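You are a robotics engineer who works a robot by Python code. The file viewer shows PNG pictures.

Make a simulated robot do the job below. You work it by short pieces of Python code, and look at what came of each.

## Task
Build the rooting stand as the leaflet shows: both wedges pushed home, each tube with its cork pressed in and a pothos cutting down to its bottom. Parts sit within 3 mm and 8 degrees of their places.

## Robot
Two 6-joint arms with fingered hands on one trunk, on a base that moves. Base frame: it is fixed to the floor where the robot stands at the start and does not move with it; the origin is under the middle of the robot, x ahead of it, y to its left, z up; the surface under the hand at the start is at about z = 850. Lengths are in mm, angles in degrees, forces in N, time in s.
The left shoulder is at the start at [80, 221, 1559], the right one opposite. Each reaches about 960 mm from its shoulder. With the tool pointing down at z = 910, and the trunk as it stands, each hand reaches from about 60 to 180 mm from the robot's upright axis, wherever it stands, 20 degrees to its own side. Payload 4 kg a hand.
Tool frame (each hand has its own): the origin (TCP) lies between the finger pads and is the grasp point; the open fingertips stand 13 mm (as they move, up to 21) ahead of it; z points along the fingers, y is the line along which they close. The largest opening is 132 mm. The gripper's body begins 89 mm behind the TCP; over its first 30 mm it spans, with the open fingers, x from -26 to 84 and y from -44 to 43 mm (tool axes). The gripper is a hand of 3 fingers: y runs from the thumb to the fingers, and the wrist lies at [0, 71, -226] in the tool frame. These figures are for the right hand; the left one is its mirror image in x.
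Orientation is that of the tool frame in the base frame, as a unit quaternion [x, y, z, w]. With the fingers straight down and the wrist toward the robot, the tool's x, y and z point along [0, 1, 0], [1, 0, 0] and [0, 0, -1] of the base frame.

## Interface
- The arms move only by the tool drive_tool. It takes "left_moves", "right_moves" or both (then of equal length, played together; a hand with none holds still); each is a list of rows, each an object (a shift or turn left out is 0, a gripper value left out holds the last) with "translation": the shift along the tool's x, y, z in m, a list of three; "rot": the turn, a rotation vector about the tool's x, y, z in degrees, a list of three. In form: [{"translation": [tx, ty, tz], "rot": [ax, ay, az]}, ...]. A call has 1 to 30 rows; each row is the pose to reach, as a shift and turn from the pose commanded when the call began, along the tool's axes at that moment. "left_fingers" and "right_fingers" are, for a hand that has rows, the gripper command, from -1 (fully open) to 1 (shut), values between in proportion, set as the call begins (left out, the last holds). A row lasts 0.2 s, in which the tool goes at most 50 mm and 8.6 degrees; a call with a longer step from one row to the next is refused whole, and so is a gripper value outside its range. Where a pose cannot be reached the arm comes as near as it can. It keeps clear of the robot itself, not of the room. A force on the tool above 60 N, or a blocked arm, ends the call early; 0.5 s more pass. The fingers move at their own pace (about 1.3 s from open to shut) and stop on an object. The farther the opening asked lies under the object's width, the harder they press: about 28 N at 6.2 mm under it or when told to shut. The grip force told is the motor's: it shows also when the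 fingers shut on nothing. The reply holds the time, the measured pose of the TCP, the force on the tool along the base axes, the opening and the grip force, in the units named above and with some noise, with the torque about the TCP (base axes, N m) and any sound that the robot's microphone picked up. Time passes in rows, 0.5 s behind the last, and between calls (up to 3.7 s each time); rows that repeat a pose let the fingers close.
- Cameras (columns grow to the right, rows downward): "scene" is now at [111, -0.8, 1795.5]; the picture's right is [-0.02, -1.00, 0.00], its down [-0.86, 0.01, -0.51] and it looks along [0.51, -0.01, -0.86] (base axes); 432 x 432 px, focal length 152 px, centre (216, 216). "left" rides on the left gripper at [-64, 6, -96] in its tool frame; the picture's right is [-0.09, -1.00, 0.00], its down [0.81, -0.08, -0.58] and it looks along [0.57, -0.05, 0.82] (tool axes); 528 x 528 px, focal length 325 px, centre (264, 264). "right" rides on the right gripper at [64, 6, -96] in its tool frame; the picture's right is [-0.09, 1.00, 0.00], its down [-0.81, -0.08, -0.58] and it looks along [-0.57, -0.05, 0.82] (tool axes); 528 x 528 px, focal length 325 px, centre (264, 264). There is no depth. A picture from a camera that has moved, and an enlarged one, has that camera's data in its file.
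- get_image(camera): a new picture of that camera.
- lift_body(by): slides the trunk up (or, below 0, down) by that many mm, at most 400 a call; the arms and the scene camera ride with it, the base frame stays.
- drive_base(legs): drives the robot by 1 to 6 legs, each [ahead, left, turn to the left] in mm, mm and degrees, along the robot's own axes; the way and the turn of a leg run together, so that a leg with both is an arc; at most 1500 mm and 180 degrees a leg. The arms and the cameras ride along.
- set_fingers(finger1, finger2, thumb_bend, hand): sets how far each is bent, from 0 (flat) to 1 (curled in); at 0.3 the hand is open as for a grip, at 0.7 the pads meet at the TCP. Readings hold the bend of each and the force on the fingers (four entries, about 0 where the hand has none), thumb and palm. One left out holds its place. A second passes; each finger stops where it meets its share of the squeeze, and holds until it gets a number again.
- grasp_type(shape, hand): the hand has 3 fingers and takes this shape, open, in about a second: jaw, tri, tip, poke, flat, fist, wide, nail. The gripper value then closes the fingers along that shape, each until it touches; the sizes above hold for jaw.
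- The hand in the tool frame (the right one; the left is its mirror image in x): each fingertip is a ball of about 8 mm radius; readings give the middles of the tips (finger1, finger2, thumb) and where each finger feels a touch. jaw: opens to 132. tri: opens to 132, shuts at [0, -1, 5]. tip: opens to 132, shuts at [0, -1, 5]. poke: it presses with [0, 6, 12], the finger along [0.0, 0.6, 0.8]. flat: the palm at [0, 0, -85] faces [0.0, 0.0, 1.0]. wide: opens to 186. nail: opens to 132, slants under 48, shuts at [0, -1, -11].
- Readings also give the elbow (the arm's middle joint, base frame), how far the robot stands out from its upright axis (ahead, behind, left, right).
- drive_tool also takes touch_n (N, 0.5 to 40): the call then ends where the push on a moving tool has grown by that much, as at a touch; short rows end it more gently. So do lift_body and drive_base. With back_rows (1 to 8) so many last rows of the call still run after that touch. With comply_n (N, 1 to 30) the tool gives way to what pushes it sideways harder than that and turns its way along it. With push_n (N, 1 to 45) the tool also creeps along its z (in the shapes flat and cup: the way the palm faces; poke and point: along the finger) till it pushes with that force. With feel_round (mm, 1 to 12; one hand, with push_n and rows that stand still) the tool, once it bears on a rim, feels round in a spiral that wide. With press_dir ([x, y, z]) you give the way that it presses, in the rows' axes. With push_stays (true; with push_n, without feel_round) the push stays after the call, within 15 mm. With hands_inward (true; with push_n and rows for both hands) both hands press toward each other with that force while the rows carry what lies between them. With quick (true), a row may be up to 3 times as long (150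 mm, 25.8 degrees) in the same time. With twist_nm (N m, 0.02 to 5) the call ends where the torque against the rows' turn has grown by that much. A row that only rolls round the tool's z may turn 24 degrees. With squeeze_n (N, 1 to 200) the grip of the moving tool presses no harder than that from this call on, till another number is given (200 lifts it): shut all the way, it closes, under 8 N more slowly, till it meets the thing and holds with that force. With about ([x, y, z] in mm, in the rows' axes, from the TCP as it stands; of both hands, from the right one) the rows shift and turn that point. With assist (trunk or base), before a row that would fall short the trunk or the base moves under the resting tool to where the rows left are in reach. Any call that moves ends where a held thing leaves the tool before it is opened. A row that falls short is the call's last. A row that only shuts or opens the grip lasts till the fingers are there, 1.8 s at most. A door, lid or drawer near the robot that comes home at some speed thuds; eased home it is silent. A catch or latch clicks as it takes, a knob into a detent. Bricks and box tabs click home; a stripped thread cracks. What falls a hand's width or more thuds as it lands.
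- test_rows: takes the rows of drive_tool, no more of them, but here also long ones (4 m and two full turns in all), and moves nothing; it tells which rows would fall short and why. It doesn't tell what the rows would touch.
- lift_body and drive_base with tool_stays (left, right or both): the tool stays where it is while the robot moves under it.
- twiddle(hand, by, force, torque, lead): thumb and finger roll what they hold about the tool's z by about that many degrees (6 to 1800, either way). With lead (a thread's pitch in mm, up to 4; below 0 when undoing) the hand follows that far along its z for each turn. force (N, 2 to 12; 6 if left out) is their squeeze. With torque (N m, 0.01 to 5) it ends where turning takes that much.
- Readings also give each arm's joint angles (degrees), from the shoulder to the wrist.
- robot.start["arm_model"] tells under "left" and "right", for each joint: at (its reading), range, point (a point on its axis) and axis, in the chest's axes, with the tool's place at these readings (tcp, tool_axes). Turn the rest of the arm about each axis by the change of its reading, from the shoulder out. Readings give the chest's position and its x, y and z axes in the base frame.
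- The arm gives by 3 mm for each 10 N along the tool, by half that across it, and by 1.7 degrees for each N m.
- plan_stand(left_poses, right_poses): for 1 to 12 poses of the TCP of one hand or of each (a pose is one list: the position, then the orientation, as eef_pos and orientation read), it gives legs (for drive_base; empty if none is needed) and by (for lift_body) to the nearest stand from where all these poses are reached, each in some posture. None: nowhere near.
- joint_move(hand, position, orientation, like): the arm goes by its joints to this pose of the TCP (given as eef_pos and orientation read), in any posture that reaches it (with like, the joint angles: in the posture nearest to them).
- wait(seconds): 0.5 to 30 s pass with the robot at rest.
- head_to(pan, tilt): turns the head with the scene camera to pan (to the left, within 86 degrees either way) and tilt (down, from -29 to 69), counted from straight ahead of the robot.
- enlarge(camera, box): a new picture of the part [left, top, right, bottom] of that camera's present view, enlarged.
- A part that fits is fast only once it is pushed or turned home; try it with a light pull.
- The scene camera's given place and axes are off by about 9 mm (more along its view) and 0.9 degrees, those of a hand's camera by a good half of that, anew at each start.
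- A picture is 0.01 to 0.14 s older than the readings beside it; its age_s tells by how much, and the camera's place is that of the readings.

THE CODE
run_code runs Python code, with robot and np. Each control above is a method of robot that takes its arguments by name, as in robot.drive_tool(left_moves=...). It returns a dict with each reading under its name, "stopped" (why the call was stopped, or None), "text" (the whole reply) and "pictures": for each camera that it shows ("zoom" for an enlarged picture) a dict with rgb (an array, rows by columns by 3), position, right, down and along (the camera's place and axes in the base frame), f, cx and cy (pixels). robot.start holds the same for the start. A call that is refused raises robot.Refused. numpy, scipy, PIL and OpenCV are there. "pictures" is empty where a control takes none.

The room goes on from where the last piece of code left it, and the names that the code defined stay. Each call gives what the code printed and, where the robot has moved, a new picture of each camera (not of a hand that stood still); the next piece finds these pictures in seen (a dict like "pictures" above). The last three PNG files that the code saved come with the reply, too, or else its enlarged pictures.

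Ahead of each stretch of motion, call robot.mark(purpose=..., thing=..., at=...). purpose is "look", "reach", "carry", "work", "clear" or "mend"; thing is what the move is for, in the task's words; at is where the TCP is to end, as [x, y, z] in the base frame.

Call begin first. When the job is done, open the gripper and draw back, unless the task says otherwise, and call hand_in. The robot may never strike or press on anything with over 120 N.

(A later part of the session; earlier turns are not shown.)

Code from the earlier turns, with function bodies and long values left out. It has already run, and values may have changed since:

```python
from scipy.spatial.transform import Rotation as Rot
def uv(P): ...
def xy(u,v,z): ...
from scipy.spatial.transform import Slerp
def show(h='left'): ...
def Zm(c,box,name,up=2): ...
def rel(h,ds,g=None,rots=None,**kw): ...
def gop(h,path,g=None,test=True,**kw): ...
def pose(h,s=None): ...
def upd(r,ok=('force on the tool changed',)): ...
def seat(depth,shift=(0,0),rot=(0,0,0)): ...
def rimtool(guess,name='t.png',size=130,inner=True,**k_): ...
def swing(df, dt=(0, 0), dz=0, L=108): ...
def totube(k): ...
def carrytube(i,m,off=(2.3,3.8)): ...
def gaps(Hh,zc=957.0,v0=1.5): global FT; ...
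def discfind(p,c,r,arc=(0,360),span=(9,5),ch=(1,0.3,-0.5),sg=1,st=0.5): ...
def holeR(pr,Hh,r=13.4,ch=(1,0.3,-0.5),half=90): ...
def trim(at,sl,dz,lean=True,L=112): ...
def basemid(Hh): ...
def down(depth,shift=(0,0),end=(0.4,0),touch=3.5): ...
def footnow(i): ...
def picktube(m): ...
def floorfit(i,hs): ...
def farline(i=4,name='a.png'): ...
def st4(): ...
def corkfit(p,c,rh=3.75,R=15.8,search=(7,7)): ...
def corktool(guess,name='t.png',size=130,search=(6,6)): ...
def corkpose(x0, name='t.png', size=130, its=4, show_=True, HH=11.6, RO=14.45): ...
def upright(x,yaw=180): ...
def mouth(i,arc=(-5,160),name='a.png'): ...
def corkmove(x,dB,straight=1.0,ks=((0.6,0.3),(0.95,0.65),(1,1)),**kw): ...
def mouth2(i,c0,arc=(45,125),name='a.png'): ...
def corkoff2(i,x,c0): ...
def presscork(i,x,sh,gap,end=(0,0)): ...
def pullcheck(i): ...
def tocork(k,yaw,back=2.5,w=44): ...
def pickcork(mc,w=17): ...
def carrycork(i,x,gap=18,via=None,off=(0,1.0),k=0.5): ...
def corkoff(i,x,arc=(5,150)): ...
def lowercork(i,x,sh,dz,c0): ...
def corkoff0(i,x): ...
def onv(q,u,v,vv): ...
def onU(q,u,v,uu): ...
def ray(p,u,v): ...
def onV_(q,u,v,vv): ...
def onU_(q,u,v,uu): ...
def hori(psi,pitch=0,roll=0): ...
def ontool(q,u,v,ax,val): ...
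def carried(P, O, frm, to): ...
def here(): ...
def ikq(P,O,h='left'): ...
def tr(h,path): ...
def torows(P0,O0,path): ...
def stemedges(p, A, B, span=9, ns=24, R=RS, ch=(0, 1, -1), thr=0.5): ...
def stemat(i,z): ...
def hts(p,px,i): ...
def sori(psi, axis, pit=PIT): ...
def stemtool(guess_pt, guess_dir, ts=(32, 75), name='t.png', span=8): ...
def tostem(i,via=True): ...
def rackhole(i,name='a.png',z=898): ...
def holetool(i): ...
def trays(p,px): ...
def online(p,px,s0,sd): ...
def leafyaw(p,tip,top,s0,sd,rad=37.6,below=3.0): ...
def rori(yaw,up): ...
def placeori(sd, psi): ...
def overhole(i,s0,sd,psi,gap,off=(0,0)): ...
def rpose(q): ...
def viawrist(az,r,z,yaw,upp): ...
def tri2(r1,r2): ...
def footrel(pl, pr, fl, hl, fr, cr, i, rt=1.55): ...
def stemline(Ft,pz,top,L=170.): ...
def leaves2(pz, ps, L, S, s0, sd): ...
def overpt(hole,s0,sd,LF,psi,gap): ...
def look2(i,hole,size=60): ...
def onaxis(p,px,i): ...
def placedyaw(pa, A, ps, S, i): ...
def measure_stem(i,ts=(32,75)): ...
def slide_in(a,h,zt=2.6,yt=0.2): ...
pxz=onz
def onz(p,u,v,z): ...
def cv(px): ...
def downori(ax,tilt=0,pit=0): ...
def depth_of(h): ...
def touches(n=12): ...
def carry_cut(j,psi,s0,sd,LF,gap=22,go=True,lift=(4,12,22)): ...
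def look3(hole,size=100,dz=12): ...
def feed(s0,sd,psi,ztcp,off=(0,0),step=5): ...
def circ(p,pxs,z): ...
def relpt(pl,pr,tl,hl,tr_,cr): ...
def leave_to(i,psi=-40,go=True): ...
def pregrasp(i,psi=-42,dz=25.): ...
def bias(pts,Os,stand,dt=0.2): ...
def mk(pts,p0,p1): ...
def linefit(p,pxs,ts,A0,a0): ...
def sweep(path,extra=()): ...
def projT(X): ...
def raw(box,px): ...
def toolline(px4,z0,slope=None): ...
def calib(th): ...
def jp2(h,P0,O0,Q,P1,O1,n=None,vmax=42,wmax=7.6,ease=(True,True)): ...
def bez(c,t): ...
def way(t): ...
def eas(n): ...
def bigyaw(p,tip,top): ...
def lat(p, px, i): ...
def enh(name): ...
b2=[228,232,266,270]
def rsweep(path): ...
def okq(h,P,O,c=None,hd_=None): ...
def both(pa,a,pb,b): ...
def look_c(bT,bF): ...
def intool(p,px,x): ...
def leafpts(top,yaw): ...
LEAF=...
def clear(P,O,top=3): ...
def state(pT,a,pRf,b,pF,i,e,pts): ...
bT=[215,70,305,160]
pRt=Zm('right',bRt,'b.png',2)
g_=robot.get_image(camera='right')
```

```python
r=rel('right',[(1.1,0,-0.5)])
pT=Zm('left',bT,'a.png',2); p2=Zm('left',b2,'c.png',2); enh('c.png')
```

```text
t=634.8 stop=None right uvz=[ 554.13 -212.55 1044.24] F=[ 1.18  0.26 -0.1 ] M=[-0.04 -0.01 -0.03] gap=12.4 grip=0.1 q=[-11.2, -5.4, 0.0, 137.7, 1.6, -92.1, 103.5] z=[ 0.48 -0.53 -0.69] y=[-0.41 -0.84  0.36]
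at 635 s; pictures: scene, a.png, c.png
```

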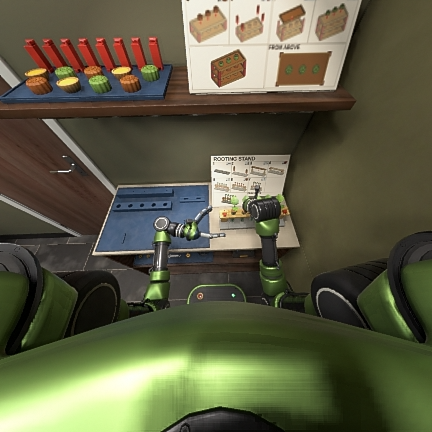

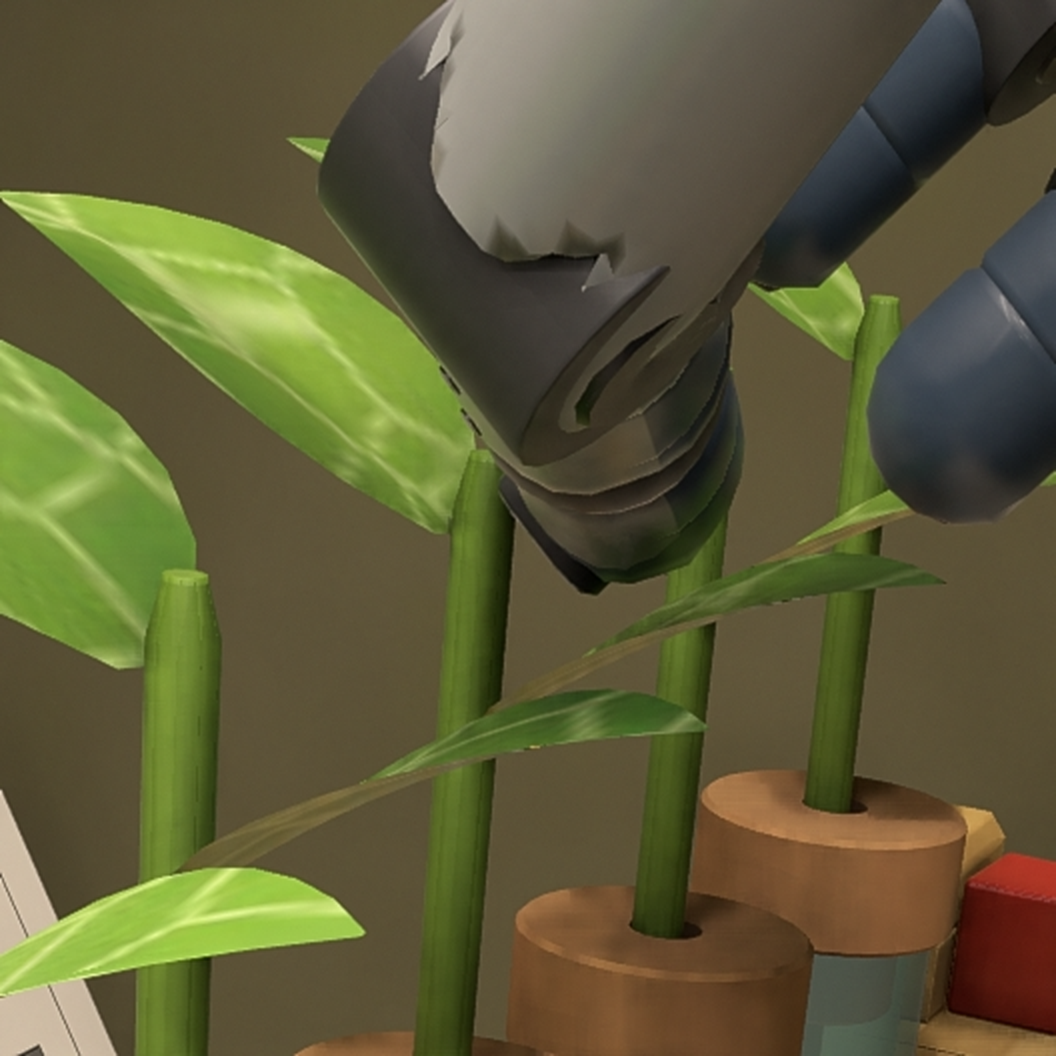

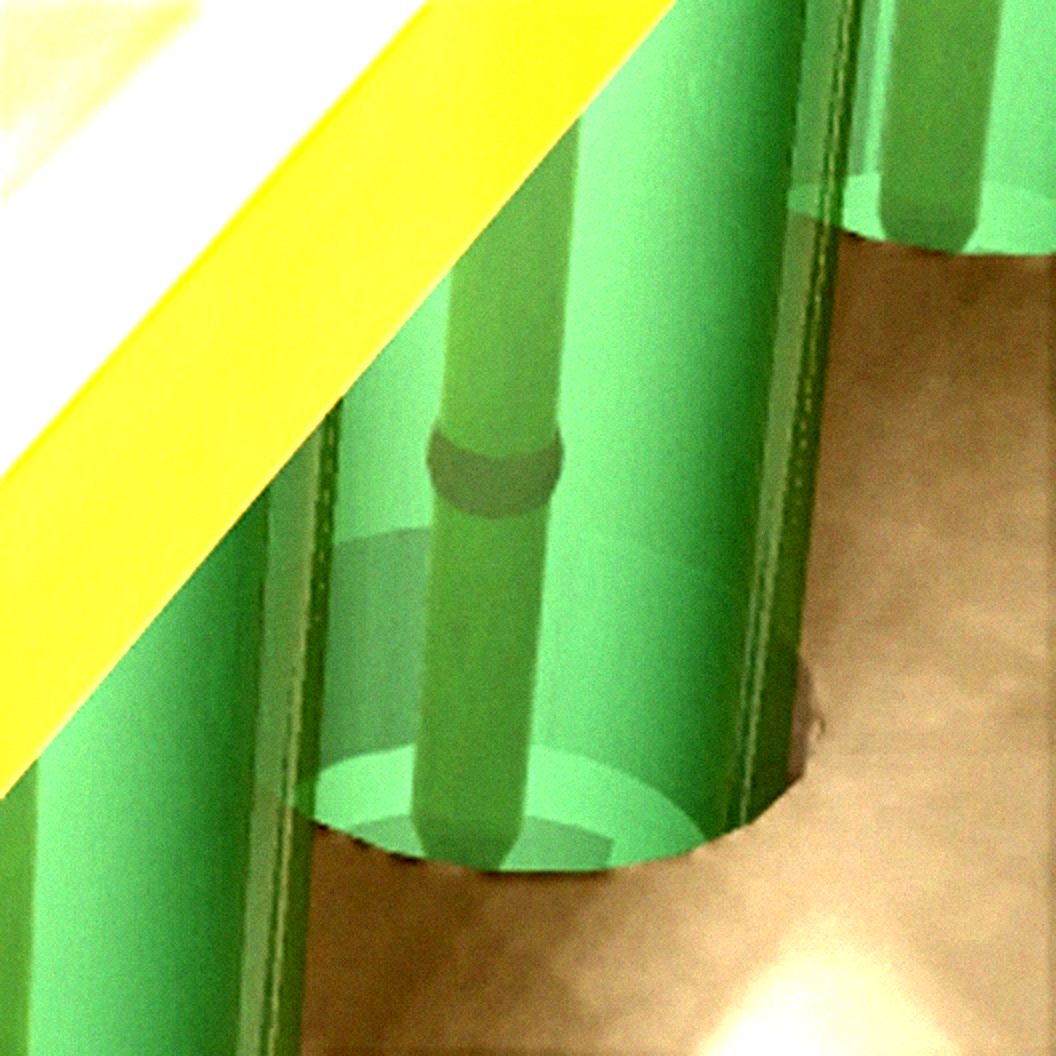

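```python
P0,O0=pose('right'); LEAF[2]=leafpts(np.array([572.8,-202.4,1034]),1.5)
Oe=rori(-12,-2); Pe=xy(455,-195,965)
sl=Slerp([0,1],Rot.from_matrix(np.array([O0,Oe])))
pa=[(P0+xy(-3,0,1.5),O0),(P0+xy(-10,0,11),O0),(P0+xy(-24,2,24),sl(0.09).as_matrix()),(P0+xy(-44,5,31),sl(0.2).as_matrix()),(P0+xy(-62,8,30),sl(0.31).as_matrix())]
print([float(clear(P,O,1)[0][0]) for P,O in pa],[okq('right',P,O) for P,O in pa])
Pm=pa[-1][0]; ctrl=np.array([Pm,Pm+xy(-25,4,-8),Pe+xy(0,0,50),Pe])
pb=[(bez(ctrl,t),sl(0.31+0.69*t).as_matrix()) for t in np.minimum(eas(9),1)]
for P,O in pb: print(uv(P).round(),okq('right',P,O),'open tips',uv(P+O@np.array([0,-75,16])).round(),uv(P+O@np.array([-12,74,16])).round())
print(tr('right',pa+pb))
```

```text
[2.9, 13.9, 22.2, 33.2, 43.1] [array([-11.,  -5.,   0., 137.,   2., -92., 104.]), array([-11.,  -5.,   0., 139.,   2., -94., 104.]), array([-12.,  -9.,   0., 144.,   3., -90., 102.]), 'x[-12. -16.   0. 148.   4. -82. 100.]', 'x[-12. -25.   0. 150.   5. -70.  97.]']
[ 489. -204. 1073.] x[-12. -27.   0. 150.   6. -66.  96.] open tips [ 529. -144. 1048.] [ 465. -277. 1071.]
[ 481. -203. 1067.] x[-11. -33.   0. 150.   9. -57.  91.] open tips [ 521. -141. 1045.] [ 460. -276. 1063.]
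[ 473. -201. 1057.] x[-10. -38.   0. 148.  15. -45.  84.] open tips [ 513. -138. 1039.] [ 455. -275. 1051.]
[ 467. -199. 1043.] [ -8. -43.   0. 144.  26. -34.  71.] open tips [ 505. -134. 1029.] [ 452. -274. 1035.]
[ 462. -198. 1027.] [ -5. -45.   0. 139.  45. -27.  50.] open tips [ 499. -131. 1016.] [ 450. -273. 1018.]
[ 458. -196. 1009.] [ -1. -46.   0. 133.  71. -26.  21.] open tips [ 494. -129. 1001.] [ 450. -272.  998.]
[ 456. -195.  989.] [  4. -45.   0. 126.  92. -31.  -3.] open tips [ 490. -127.  985.] [ 451. -271.  978.]
[ 455. -195.  972.] [  8. -44.   0. 120. 103. -39. -17.] open tips [ 487. -125.  970.] [ 454. -271.  960.]
[ 455. -195.  965.] [ 10. -43.   0. 117. 106. -42. -21.] open tips [ 486. -125.  964.] [ 455. -271.  952.]
right hand would fall short: row 4, 5, 6, 7, 8, 9, 10, 14 (row 4: joint 3 at its end (1 is at the shoulder); short by 13.0 mm and 3.0 degrees; the last pose is in reach with the trunk moved by 100.0 mm; with assist the robot looks for a place from which the rows are in reach)
at 635 s; pictures: scene
```

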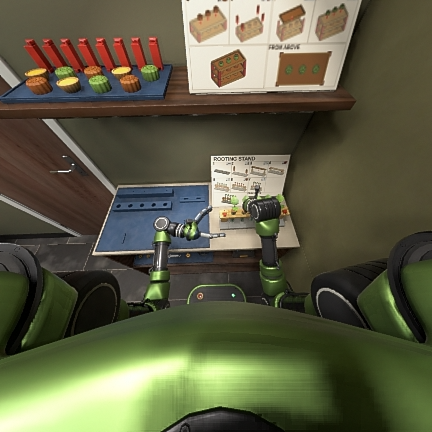

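```python
Om=rori(-12,-14); Oe=rori(-12,4); Pe=xy(465,-190,958)
s1=Slerp([0,1],Rot.from_matrix(np.array([O0,Om]))); s2=Slerp([0,1],Rot.from_matrix(np.array([Om,Oe])))
pa=[(P0+xy(-3,0,1.5),O0),(P0+xy(-9,0,11),s1(0.04).as_matrix())]
for k,(u_,v_,z_) in enumerate(((539,-210,1065),(532,-208,1070),(524,-205,1070),(516,-202,1066),(508,-199,1059),(500,-196,1049),(493,-194,1038))):
    pa.append((xy(u_,v_,z_),s1(0.04+0.96*(k+1)/7).as_matrix()))
print([float(clear(P,O,1)[0][0]) for P,O in pa]); print([okq('right',P,O) for P,O in pa]); print(np.degrees(Rot.from_matrix(O0.T@Om).magnitude())/7)
Pm=pa[-1][0]; pb=[(Pm+(Pe-Pm)*t+xy(-5,0,0)*np.sin(np.pi*t),s2(t).as_matrix()) for t in (0.16,0.38,0.6,0.8,0.94,1.0)]
for P,O in pb: print(uv(P).round(),okq('right',P,O),'open tips',uv(P+O@np.array([0,-75,16])).round(),uv(P+O@np.array([-12,74,16])).round())
print(tr('right',pa+pb))
```

```text
[2.9, 13.2, 22.2, 26.4, 27.8, 27.5, 27.5, 29.2, 33.2]
[array([-11.,  -5.,   0., 137.,   2., -92., 104.]), array([-11.,  -6.,   0., 139.,   3., -92., 103.]), array([-10., -10.,   0., 143.,   5., -86., 100.]), array([ -9., -15.,   0., 145.,   9., -78.,  96.]), array([ -7., -21.,   0., 146.,  14., -68.,  91.]), array([ -5., -27.,   0., 146.,  21., -58.,  83.]), array([ -2., -33.,   0., 144.,  31., -49.,  71.]), array([  2., -37.,   0., 141.,  46., -42.,  54.]), array([  6., -40.,   0., 137.,  65., -41.,  33.])]
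6.304093359656415
[ 486. -193. 1025.] [  6. -41.   0. 133.  74. -38.  22.] open tips [ 517. -123. 1022.] [ 484. -269. 1010.]
[ 478. -192. 1008.] [  6. -42.   0. 128.  87. -36.   5.] open tips [ 509. -122. 1006.] [ 476. -268.  994.]
[ 471. -192.  990.] [  6. -42.   0. 122.  99. -37. -11.] open tips [ 503. -122.  989.] [ 471. -267.  977.]
[ 468. -191.  974.] [  6. -41.   0. 117. 110. -39. -24.] open tips [ 499. -121.  974.] [ 468. -267.  962.]
[ 466. -190.  963.] [  6. -40.   0. 113. 116. -41. -33.] open tips [ 497. -120.  964.] [ 467. -266.  952.]
[ 465. -190.  958.] [  6. -40.   0. 111. 118. -42. -36.] open tips [ 496. -120.  959.] [ 466. -266.  947.]
right hand would fall short: row 5 (row 5: joint 3 at its end (1 is at the shoulder); short by 5.0 mm and 3.0 degrees; another posture of the arm reaches the last pose; with assist the robot looks for a place from which the rows are in reach)
at 635 s; pictures: scene
```

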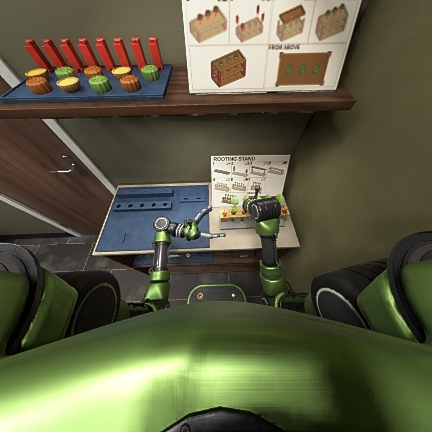

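```python
pa=[(P0+xy(-3,0,1.5),O0),(P0+xy(-8,0,10),s1(0.04).as_matrix())]
for k,(u_,v_,z_) in enumerate(((543,-210,1063),(538,-208,1066),(531,-205,1065),(522,-202,1062),(511,-199,1056),(500,-196,1048),(491,-194,1037))):
    pa.append((xy(u_,v_,z_),s1(0.04+0.96*(k+1)/7).as_matrix()))
cl=[float(clear(P,O,1)[0][0]) for P,O in pa]; print(cl); assert min(cl[1:])>10
Pe=xy(455,-190,955); Pm=pa[-1][0]; pb=[(Pm+(Pe-Pm)*t+xy(-5,0,0)*np.sin(np.pi*t),s2(t).as_matrix()) for t in (0.16,0.38,0.6,0.8,0.94,1.0)]
t=tr('right',pa+pb); print(t); assert t.startswith('every')
robot.mark(purpose='clear',thing='rooting stand',at=Pe.round().tolist())
r=gop('right',pa); r=gop('right',pb,g=-1)
pRa=Zm('right',[20,130,260,370],'a.png',2); pRb=Zm('right',[220,110,460,350],'b.png',2)
pLa=Zm('left',[170,180,330,340],'c.png',2)
```

```text
[2.9, 11.8, 21.1, 24.0, 23.3, 22.8, 24.0, 28.8, 34.6]
every row is in reach
t=637.2 stop=None right uvz=[ 487.65 -197.42 1036.5 ] F=[-0.25  0.37 -0.1 ] M=[-0.03 -0.    0.  ] gap=12.4 grip=0.0 q=[8.0, -41.7, 0.0, 137.4, 66.9, -41.8, 30.6] z=[ 0.95 -0.2  -0.24] y=[-0.21 -0.98 -0.  ]
t=638.9 stop=None right uvz=[ 458.17 -187.33  954.12] F=[-0.46 -1.07  0.  ] M=[-0.05  0.   -0.05] gap=130.6 grip=0.0 q=[5.0, -41.6, 0.0, 111.0, 120.6, -41.3, -38.9] z=[ 0.97 -0.21  0.07] y=[-0.21 -0.98  0.  ]
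at 639 s; pictures: scene, right, a.png, b.png, c.png
```

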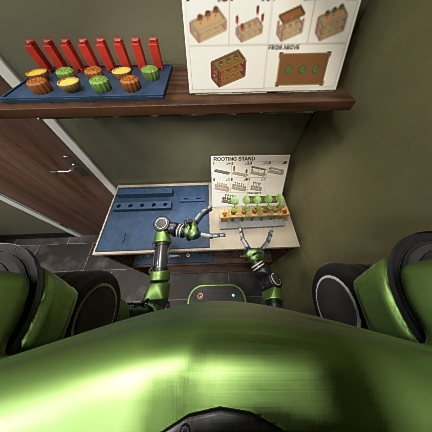

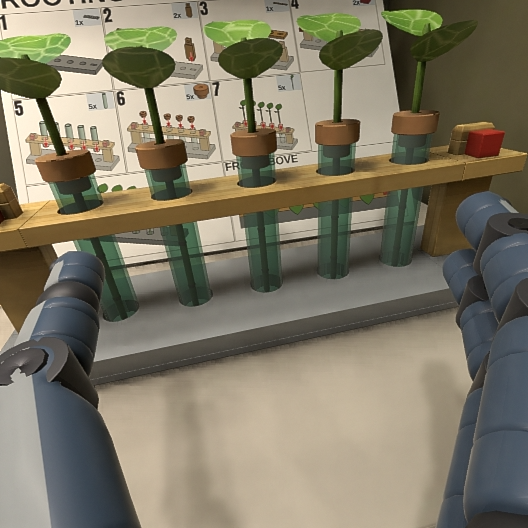

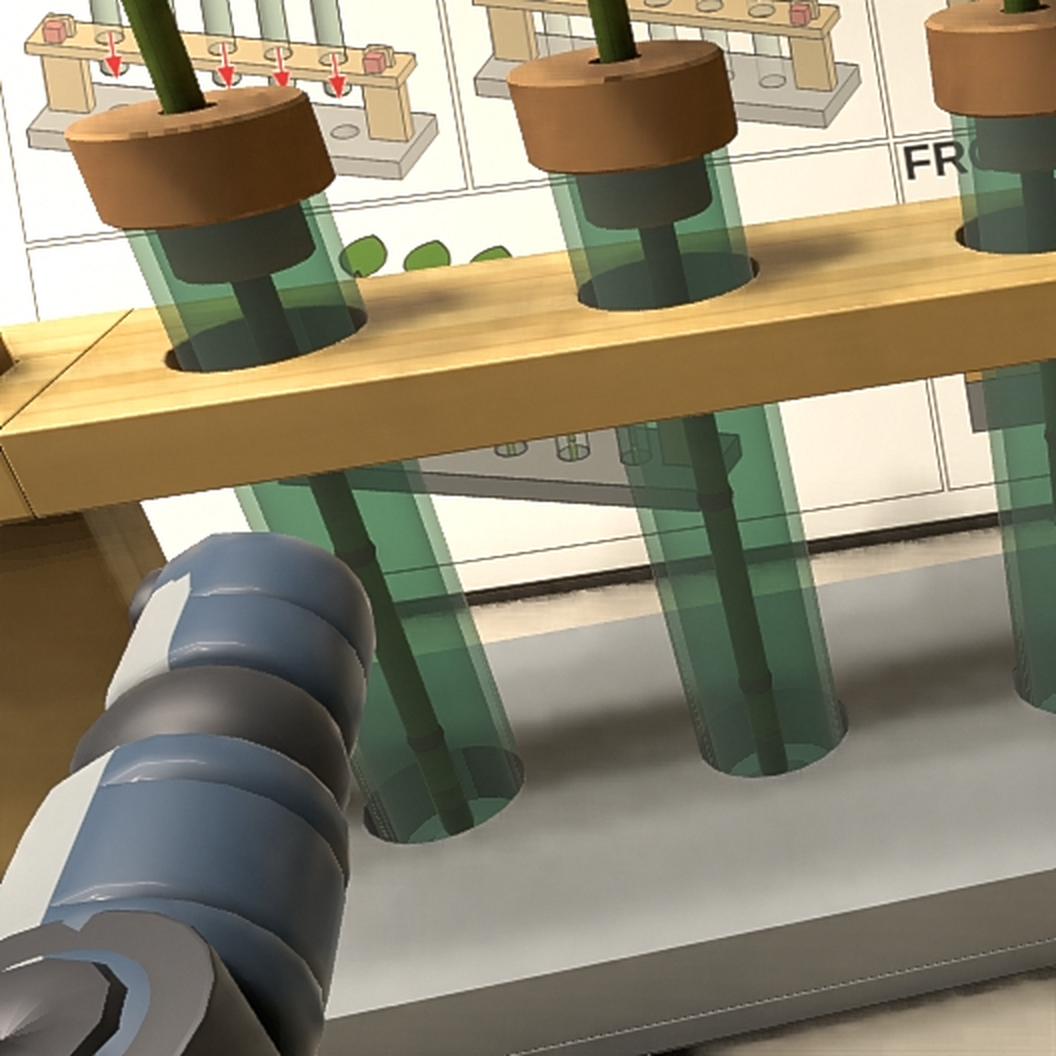

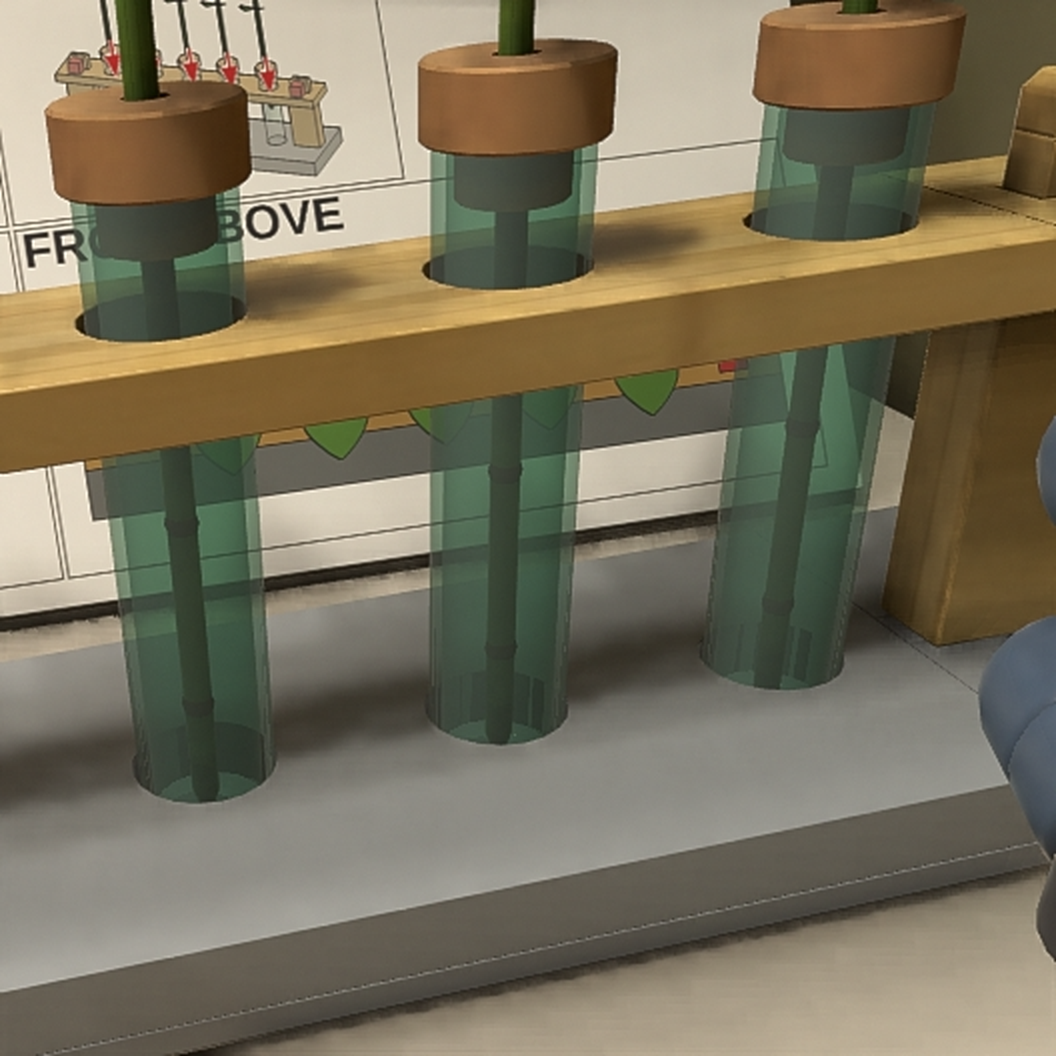

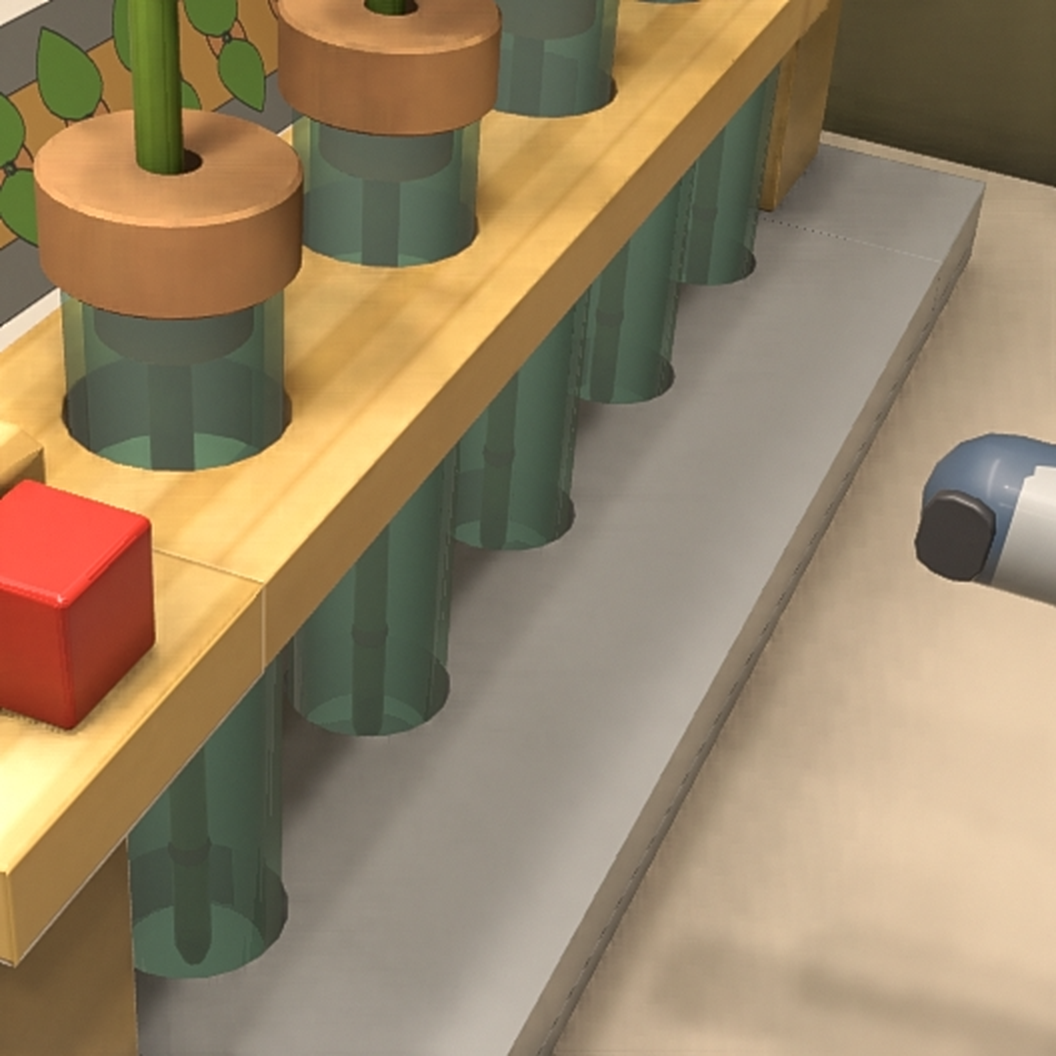

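```python
LV={4:(pLa,(288,908),(193,945)),3:(pLa,(450,684),(367,720)),2:(pLa,(574,514),(493,535)),1:(pLa,(674,377),(602,392)),0:(pLa,(755,262),(701,277))}
RV={4:(pRa,(525,772),(458,822)),3:(pRa,(847,718),(774,765)),2:(pRb,(277,755),(207,792)),1:(pRb,(568,708),(500,735)),0:(pRb,(844,662),(767,680))}
ND={4:(pRa,(428,737)),3:(pRa,(757,680)),2:(pRb,(199,704)),1:(pRb,(501,651)),0:(pRb,(778,605))}
for i in range(5):
    A=[];b=[]
    for p,e,nd in (LV[i],RV[i]):
        a,n,z=lat(p,nd,i); A.append(n); b.append(a-(lat(p,e,i)[0]-13.1))
    d=np.linalg.solve(np.array(A),np.array(b)); print(i,'foot off',d.round(1),'|%.1f|'%np.linalg.norm(d),'node z',round(lat(*ND[i],i)[2],1))
psF=Zm('scene',[218,180,290,252],'s.png',2)
pW1=Zm('right',[430,105,528,203],'a.png',2); pW2=Zm('left',[100,225,220,345],'b.png',2)
```

```text
0 foot off [-2.1  1.3] |2.5| node z 882.3
1 foot off [ 1.6 -1.7] |2.3| node z 883.5
2 foot off [ 1.3 -0. ] |1.3| node z 883.8
3 foot off [-0.6  1. ] |1.2| node z 883.0
4 foot off [ 0.3 -0.2] |0.4| node z 883.5
at 639 s; pictures: s.png, a.png, b.png
```

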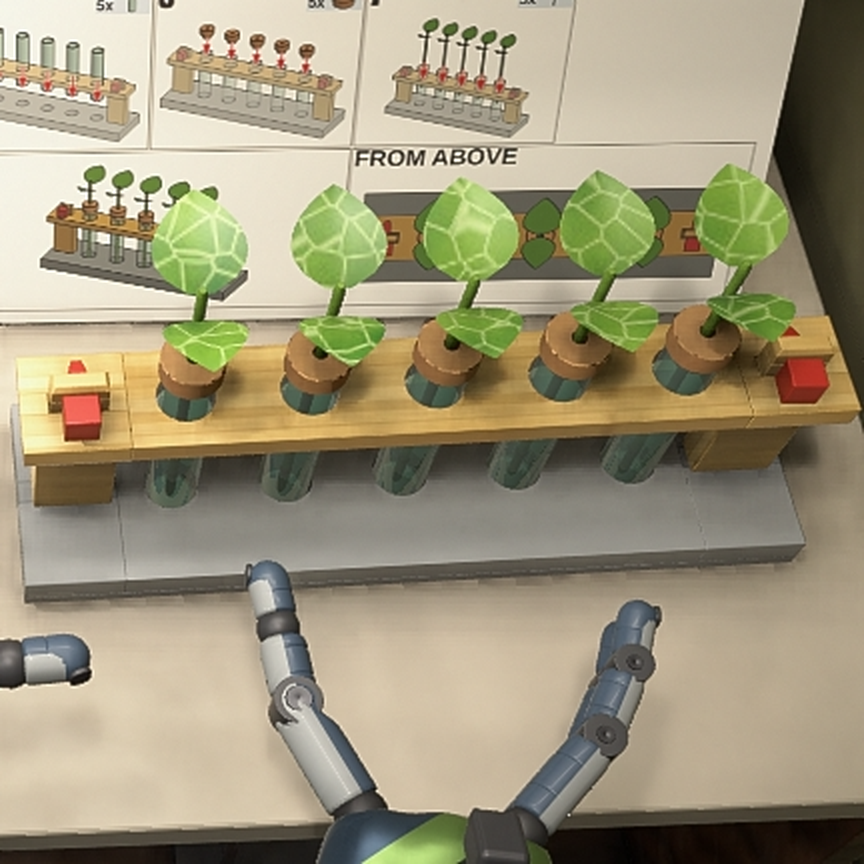

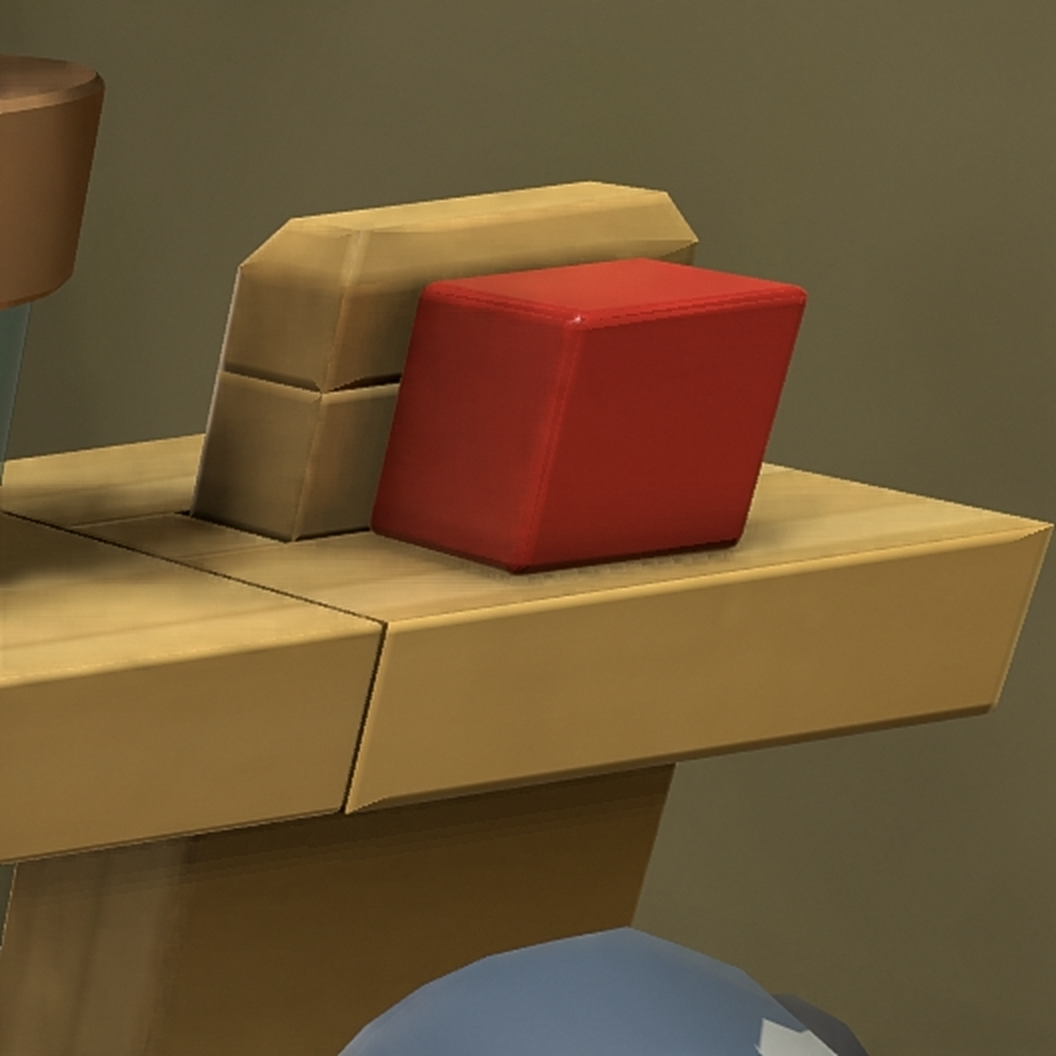

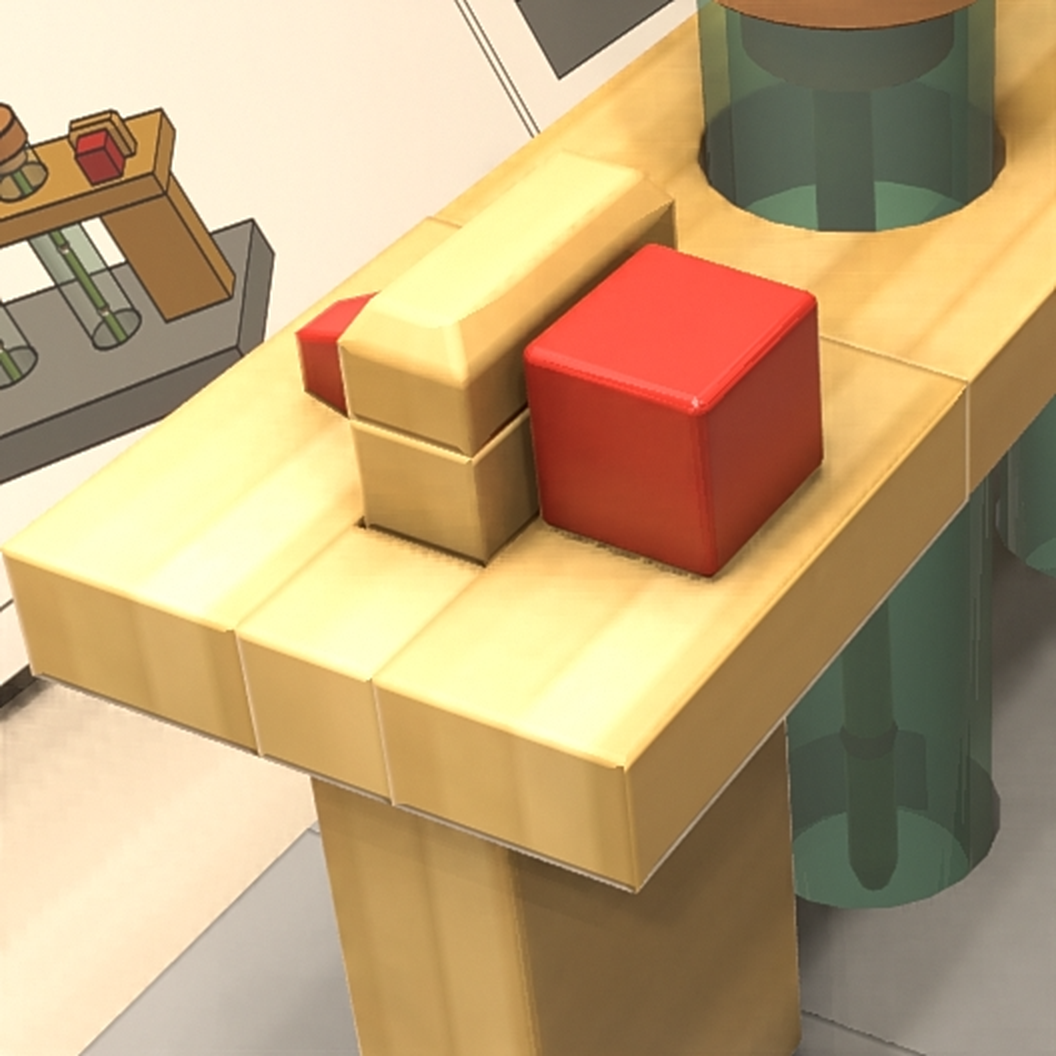

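```python
tips={4:((194,188),(216,371)),3:((333,184),(353,366)),2:((463,178),(497,358)),1:((597,171),(639,351)),0:((733,164),(780,337))}
for i,(b,s) in tips.items():
    B_=pxz(psF,b,1046); S_=pxz(psF,s,1031); d=np.array(B_)-np.array(S_); print(i,'yaw',np.degrees(np.arctan2(d[1],d[0])).round(1),np.round(B_,1),np.round(S_,1))
b1=[248,204,288,244]; p1=Zm('left',b1,'a.png',2); enh('a.png')
pr0=Zm('right',[370,220,422,272],'b.png',2); enh('b.png')
pr1=Zm('right',[307,232,359,284],'c.png',2); enh('c.png')
```

```text
4 yaw 0.9 [ 615.9  -90.1 1046. ] [ 535.5  -91.4 1031. ]
3 yaw -1.1 [ 614.8 -148.  1046. ] [ 534.8 -146.4 1031. ]
2 yaw 1.6 [ 614.9 -202.4 1046. ] [ 535.4 -204.7 1031. ]
1 yaw 2.5 [ 615.4 -258.8 1046. ] [ 535.6 -262.3 1031. ]
0 yaw 3.2 [ 615.9 -316.3 1046. ] [ 539.1 -320.6 1031. ]
at 639 s; pictures: a.png, b.png, c.png
```

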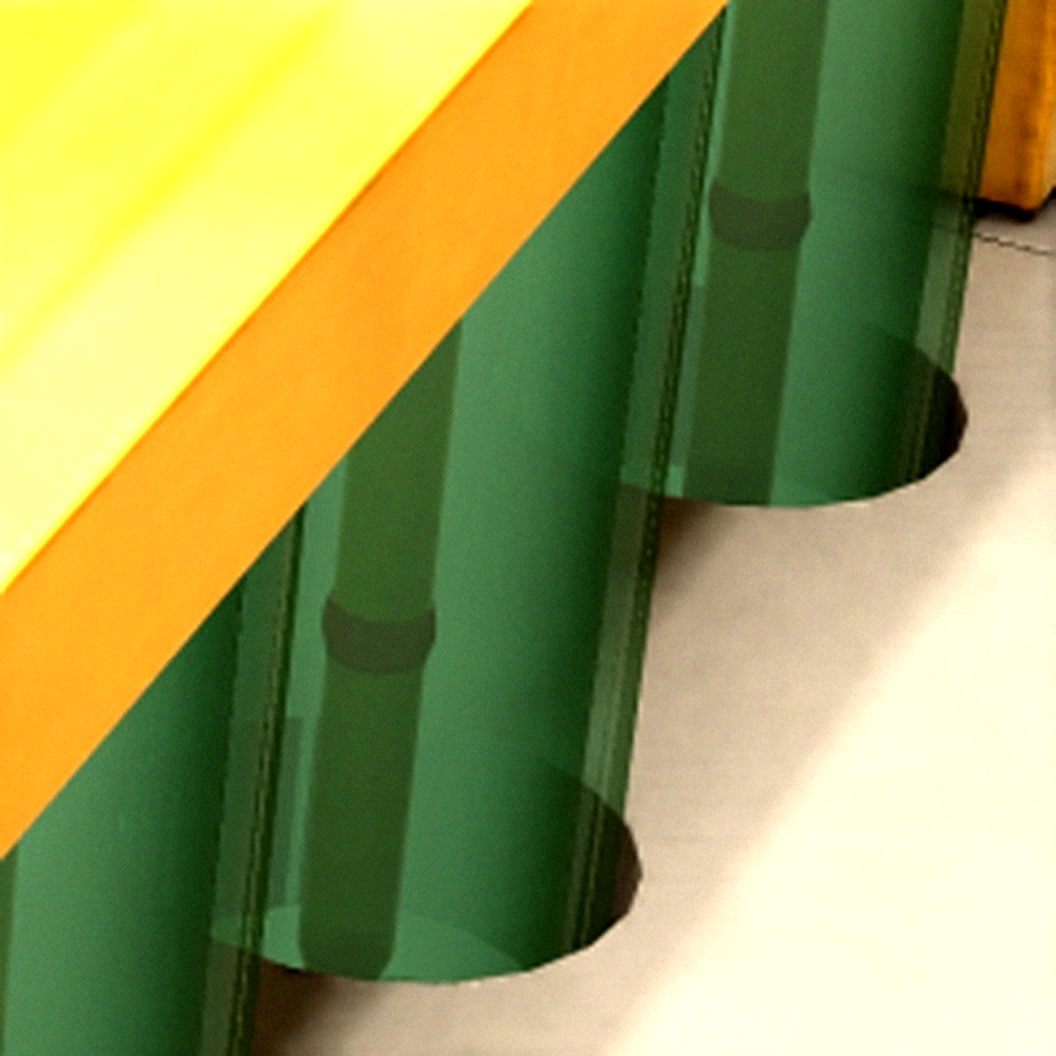

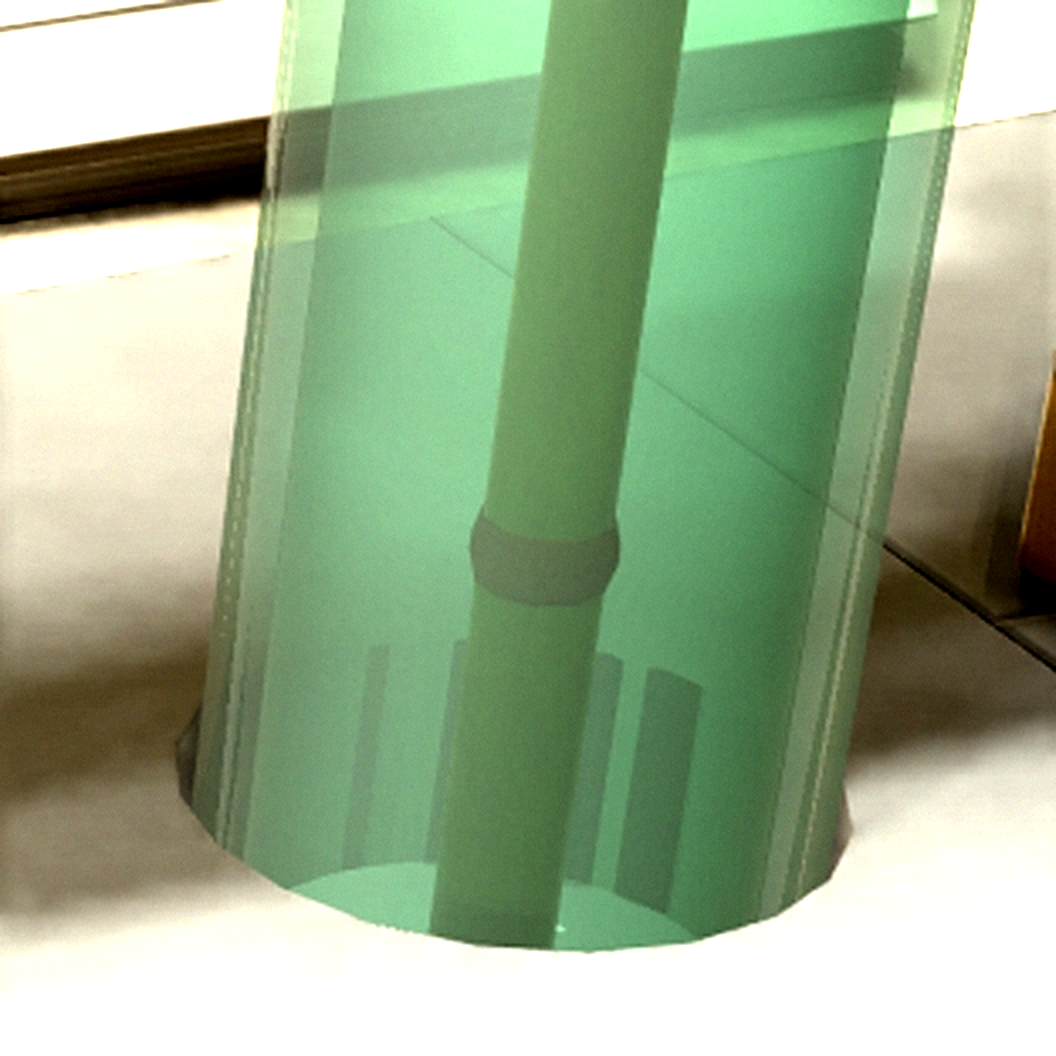

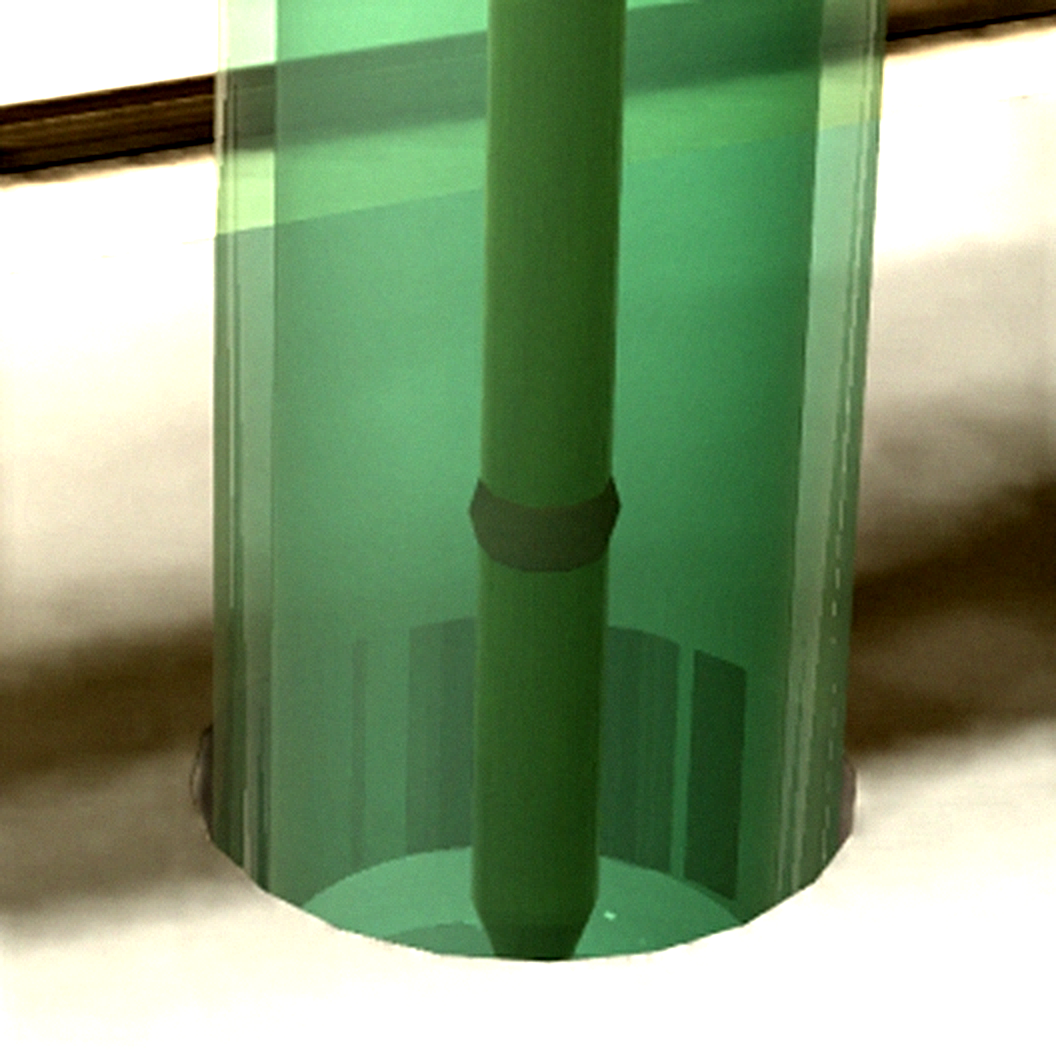

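```python
def sock(p,l,r,i): return (lat(p,l,i)[0]+lat(p,r,i)[0])/2
for i,(pl_,el,ptsl),(pr_,l,r,ptsr) in ((0,(p1,(969,415),[(777,20),(759,210),(728,490)]),(pr0,(175,760),(853,832),[(617,20),(546,548),(495,925)])),(1,(p1,(642,872),[(400,420),(379,627),(347,950)]),(pr1,(191,790),(857,800),[(557,20),(546,512),(535,900)]))):
    A=[];b=[]
    for p,c,pts in ((pl_,lat(pl_,el,i)[0]-13.15,ptsl),(pr_,sock(pr_,l,r,i),ptsr)):
        L_=[lat(p,q,i) for q in pts]; k=np.polyfit([x[2] for x in L_],[x[0]-c for x in L_],1); A.append(L_[0][1]); b.append(np.polyval(k,862.6))
    d=np.linalg.solve(np.array(A),np.array(b)); print(i,'foot',d.round(2),np.linalg.norm(d).round(2),np.round(b,2))
pTa=Zm('left',[125,70,325,270],'a.png',2); pTb=Zm('right',[264,0,484,220],'b.png',2)
```

```text
0 foot [-0.66  0.17] 0.69 [0.6  0.24]
1 foot [ 1.71 -1.56] 2.31 [-1.17  0.76]
at 639 s; pictures: a.png, b.png
```

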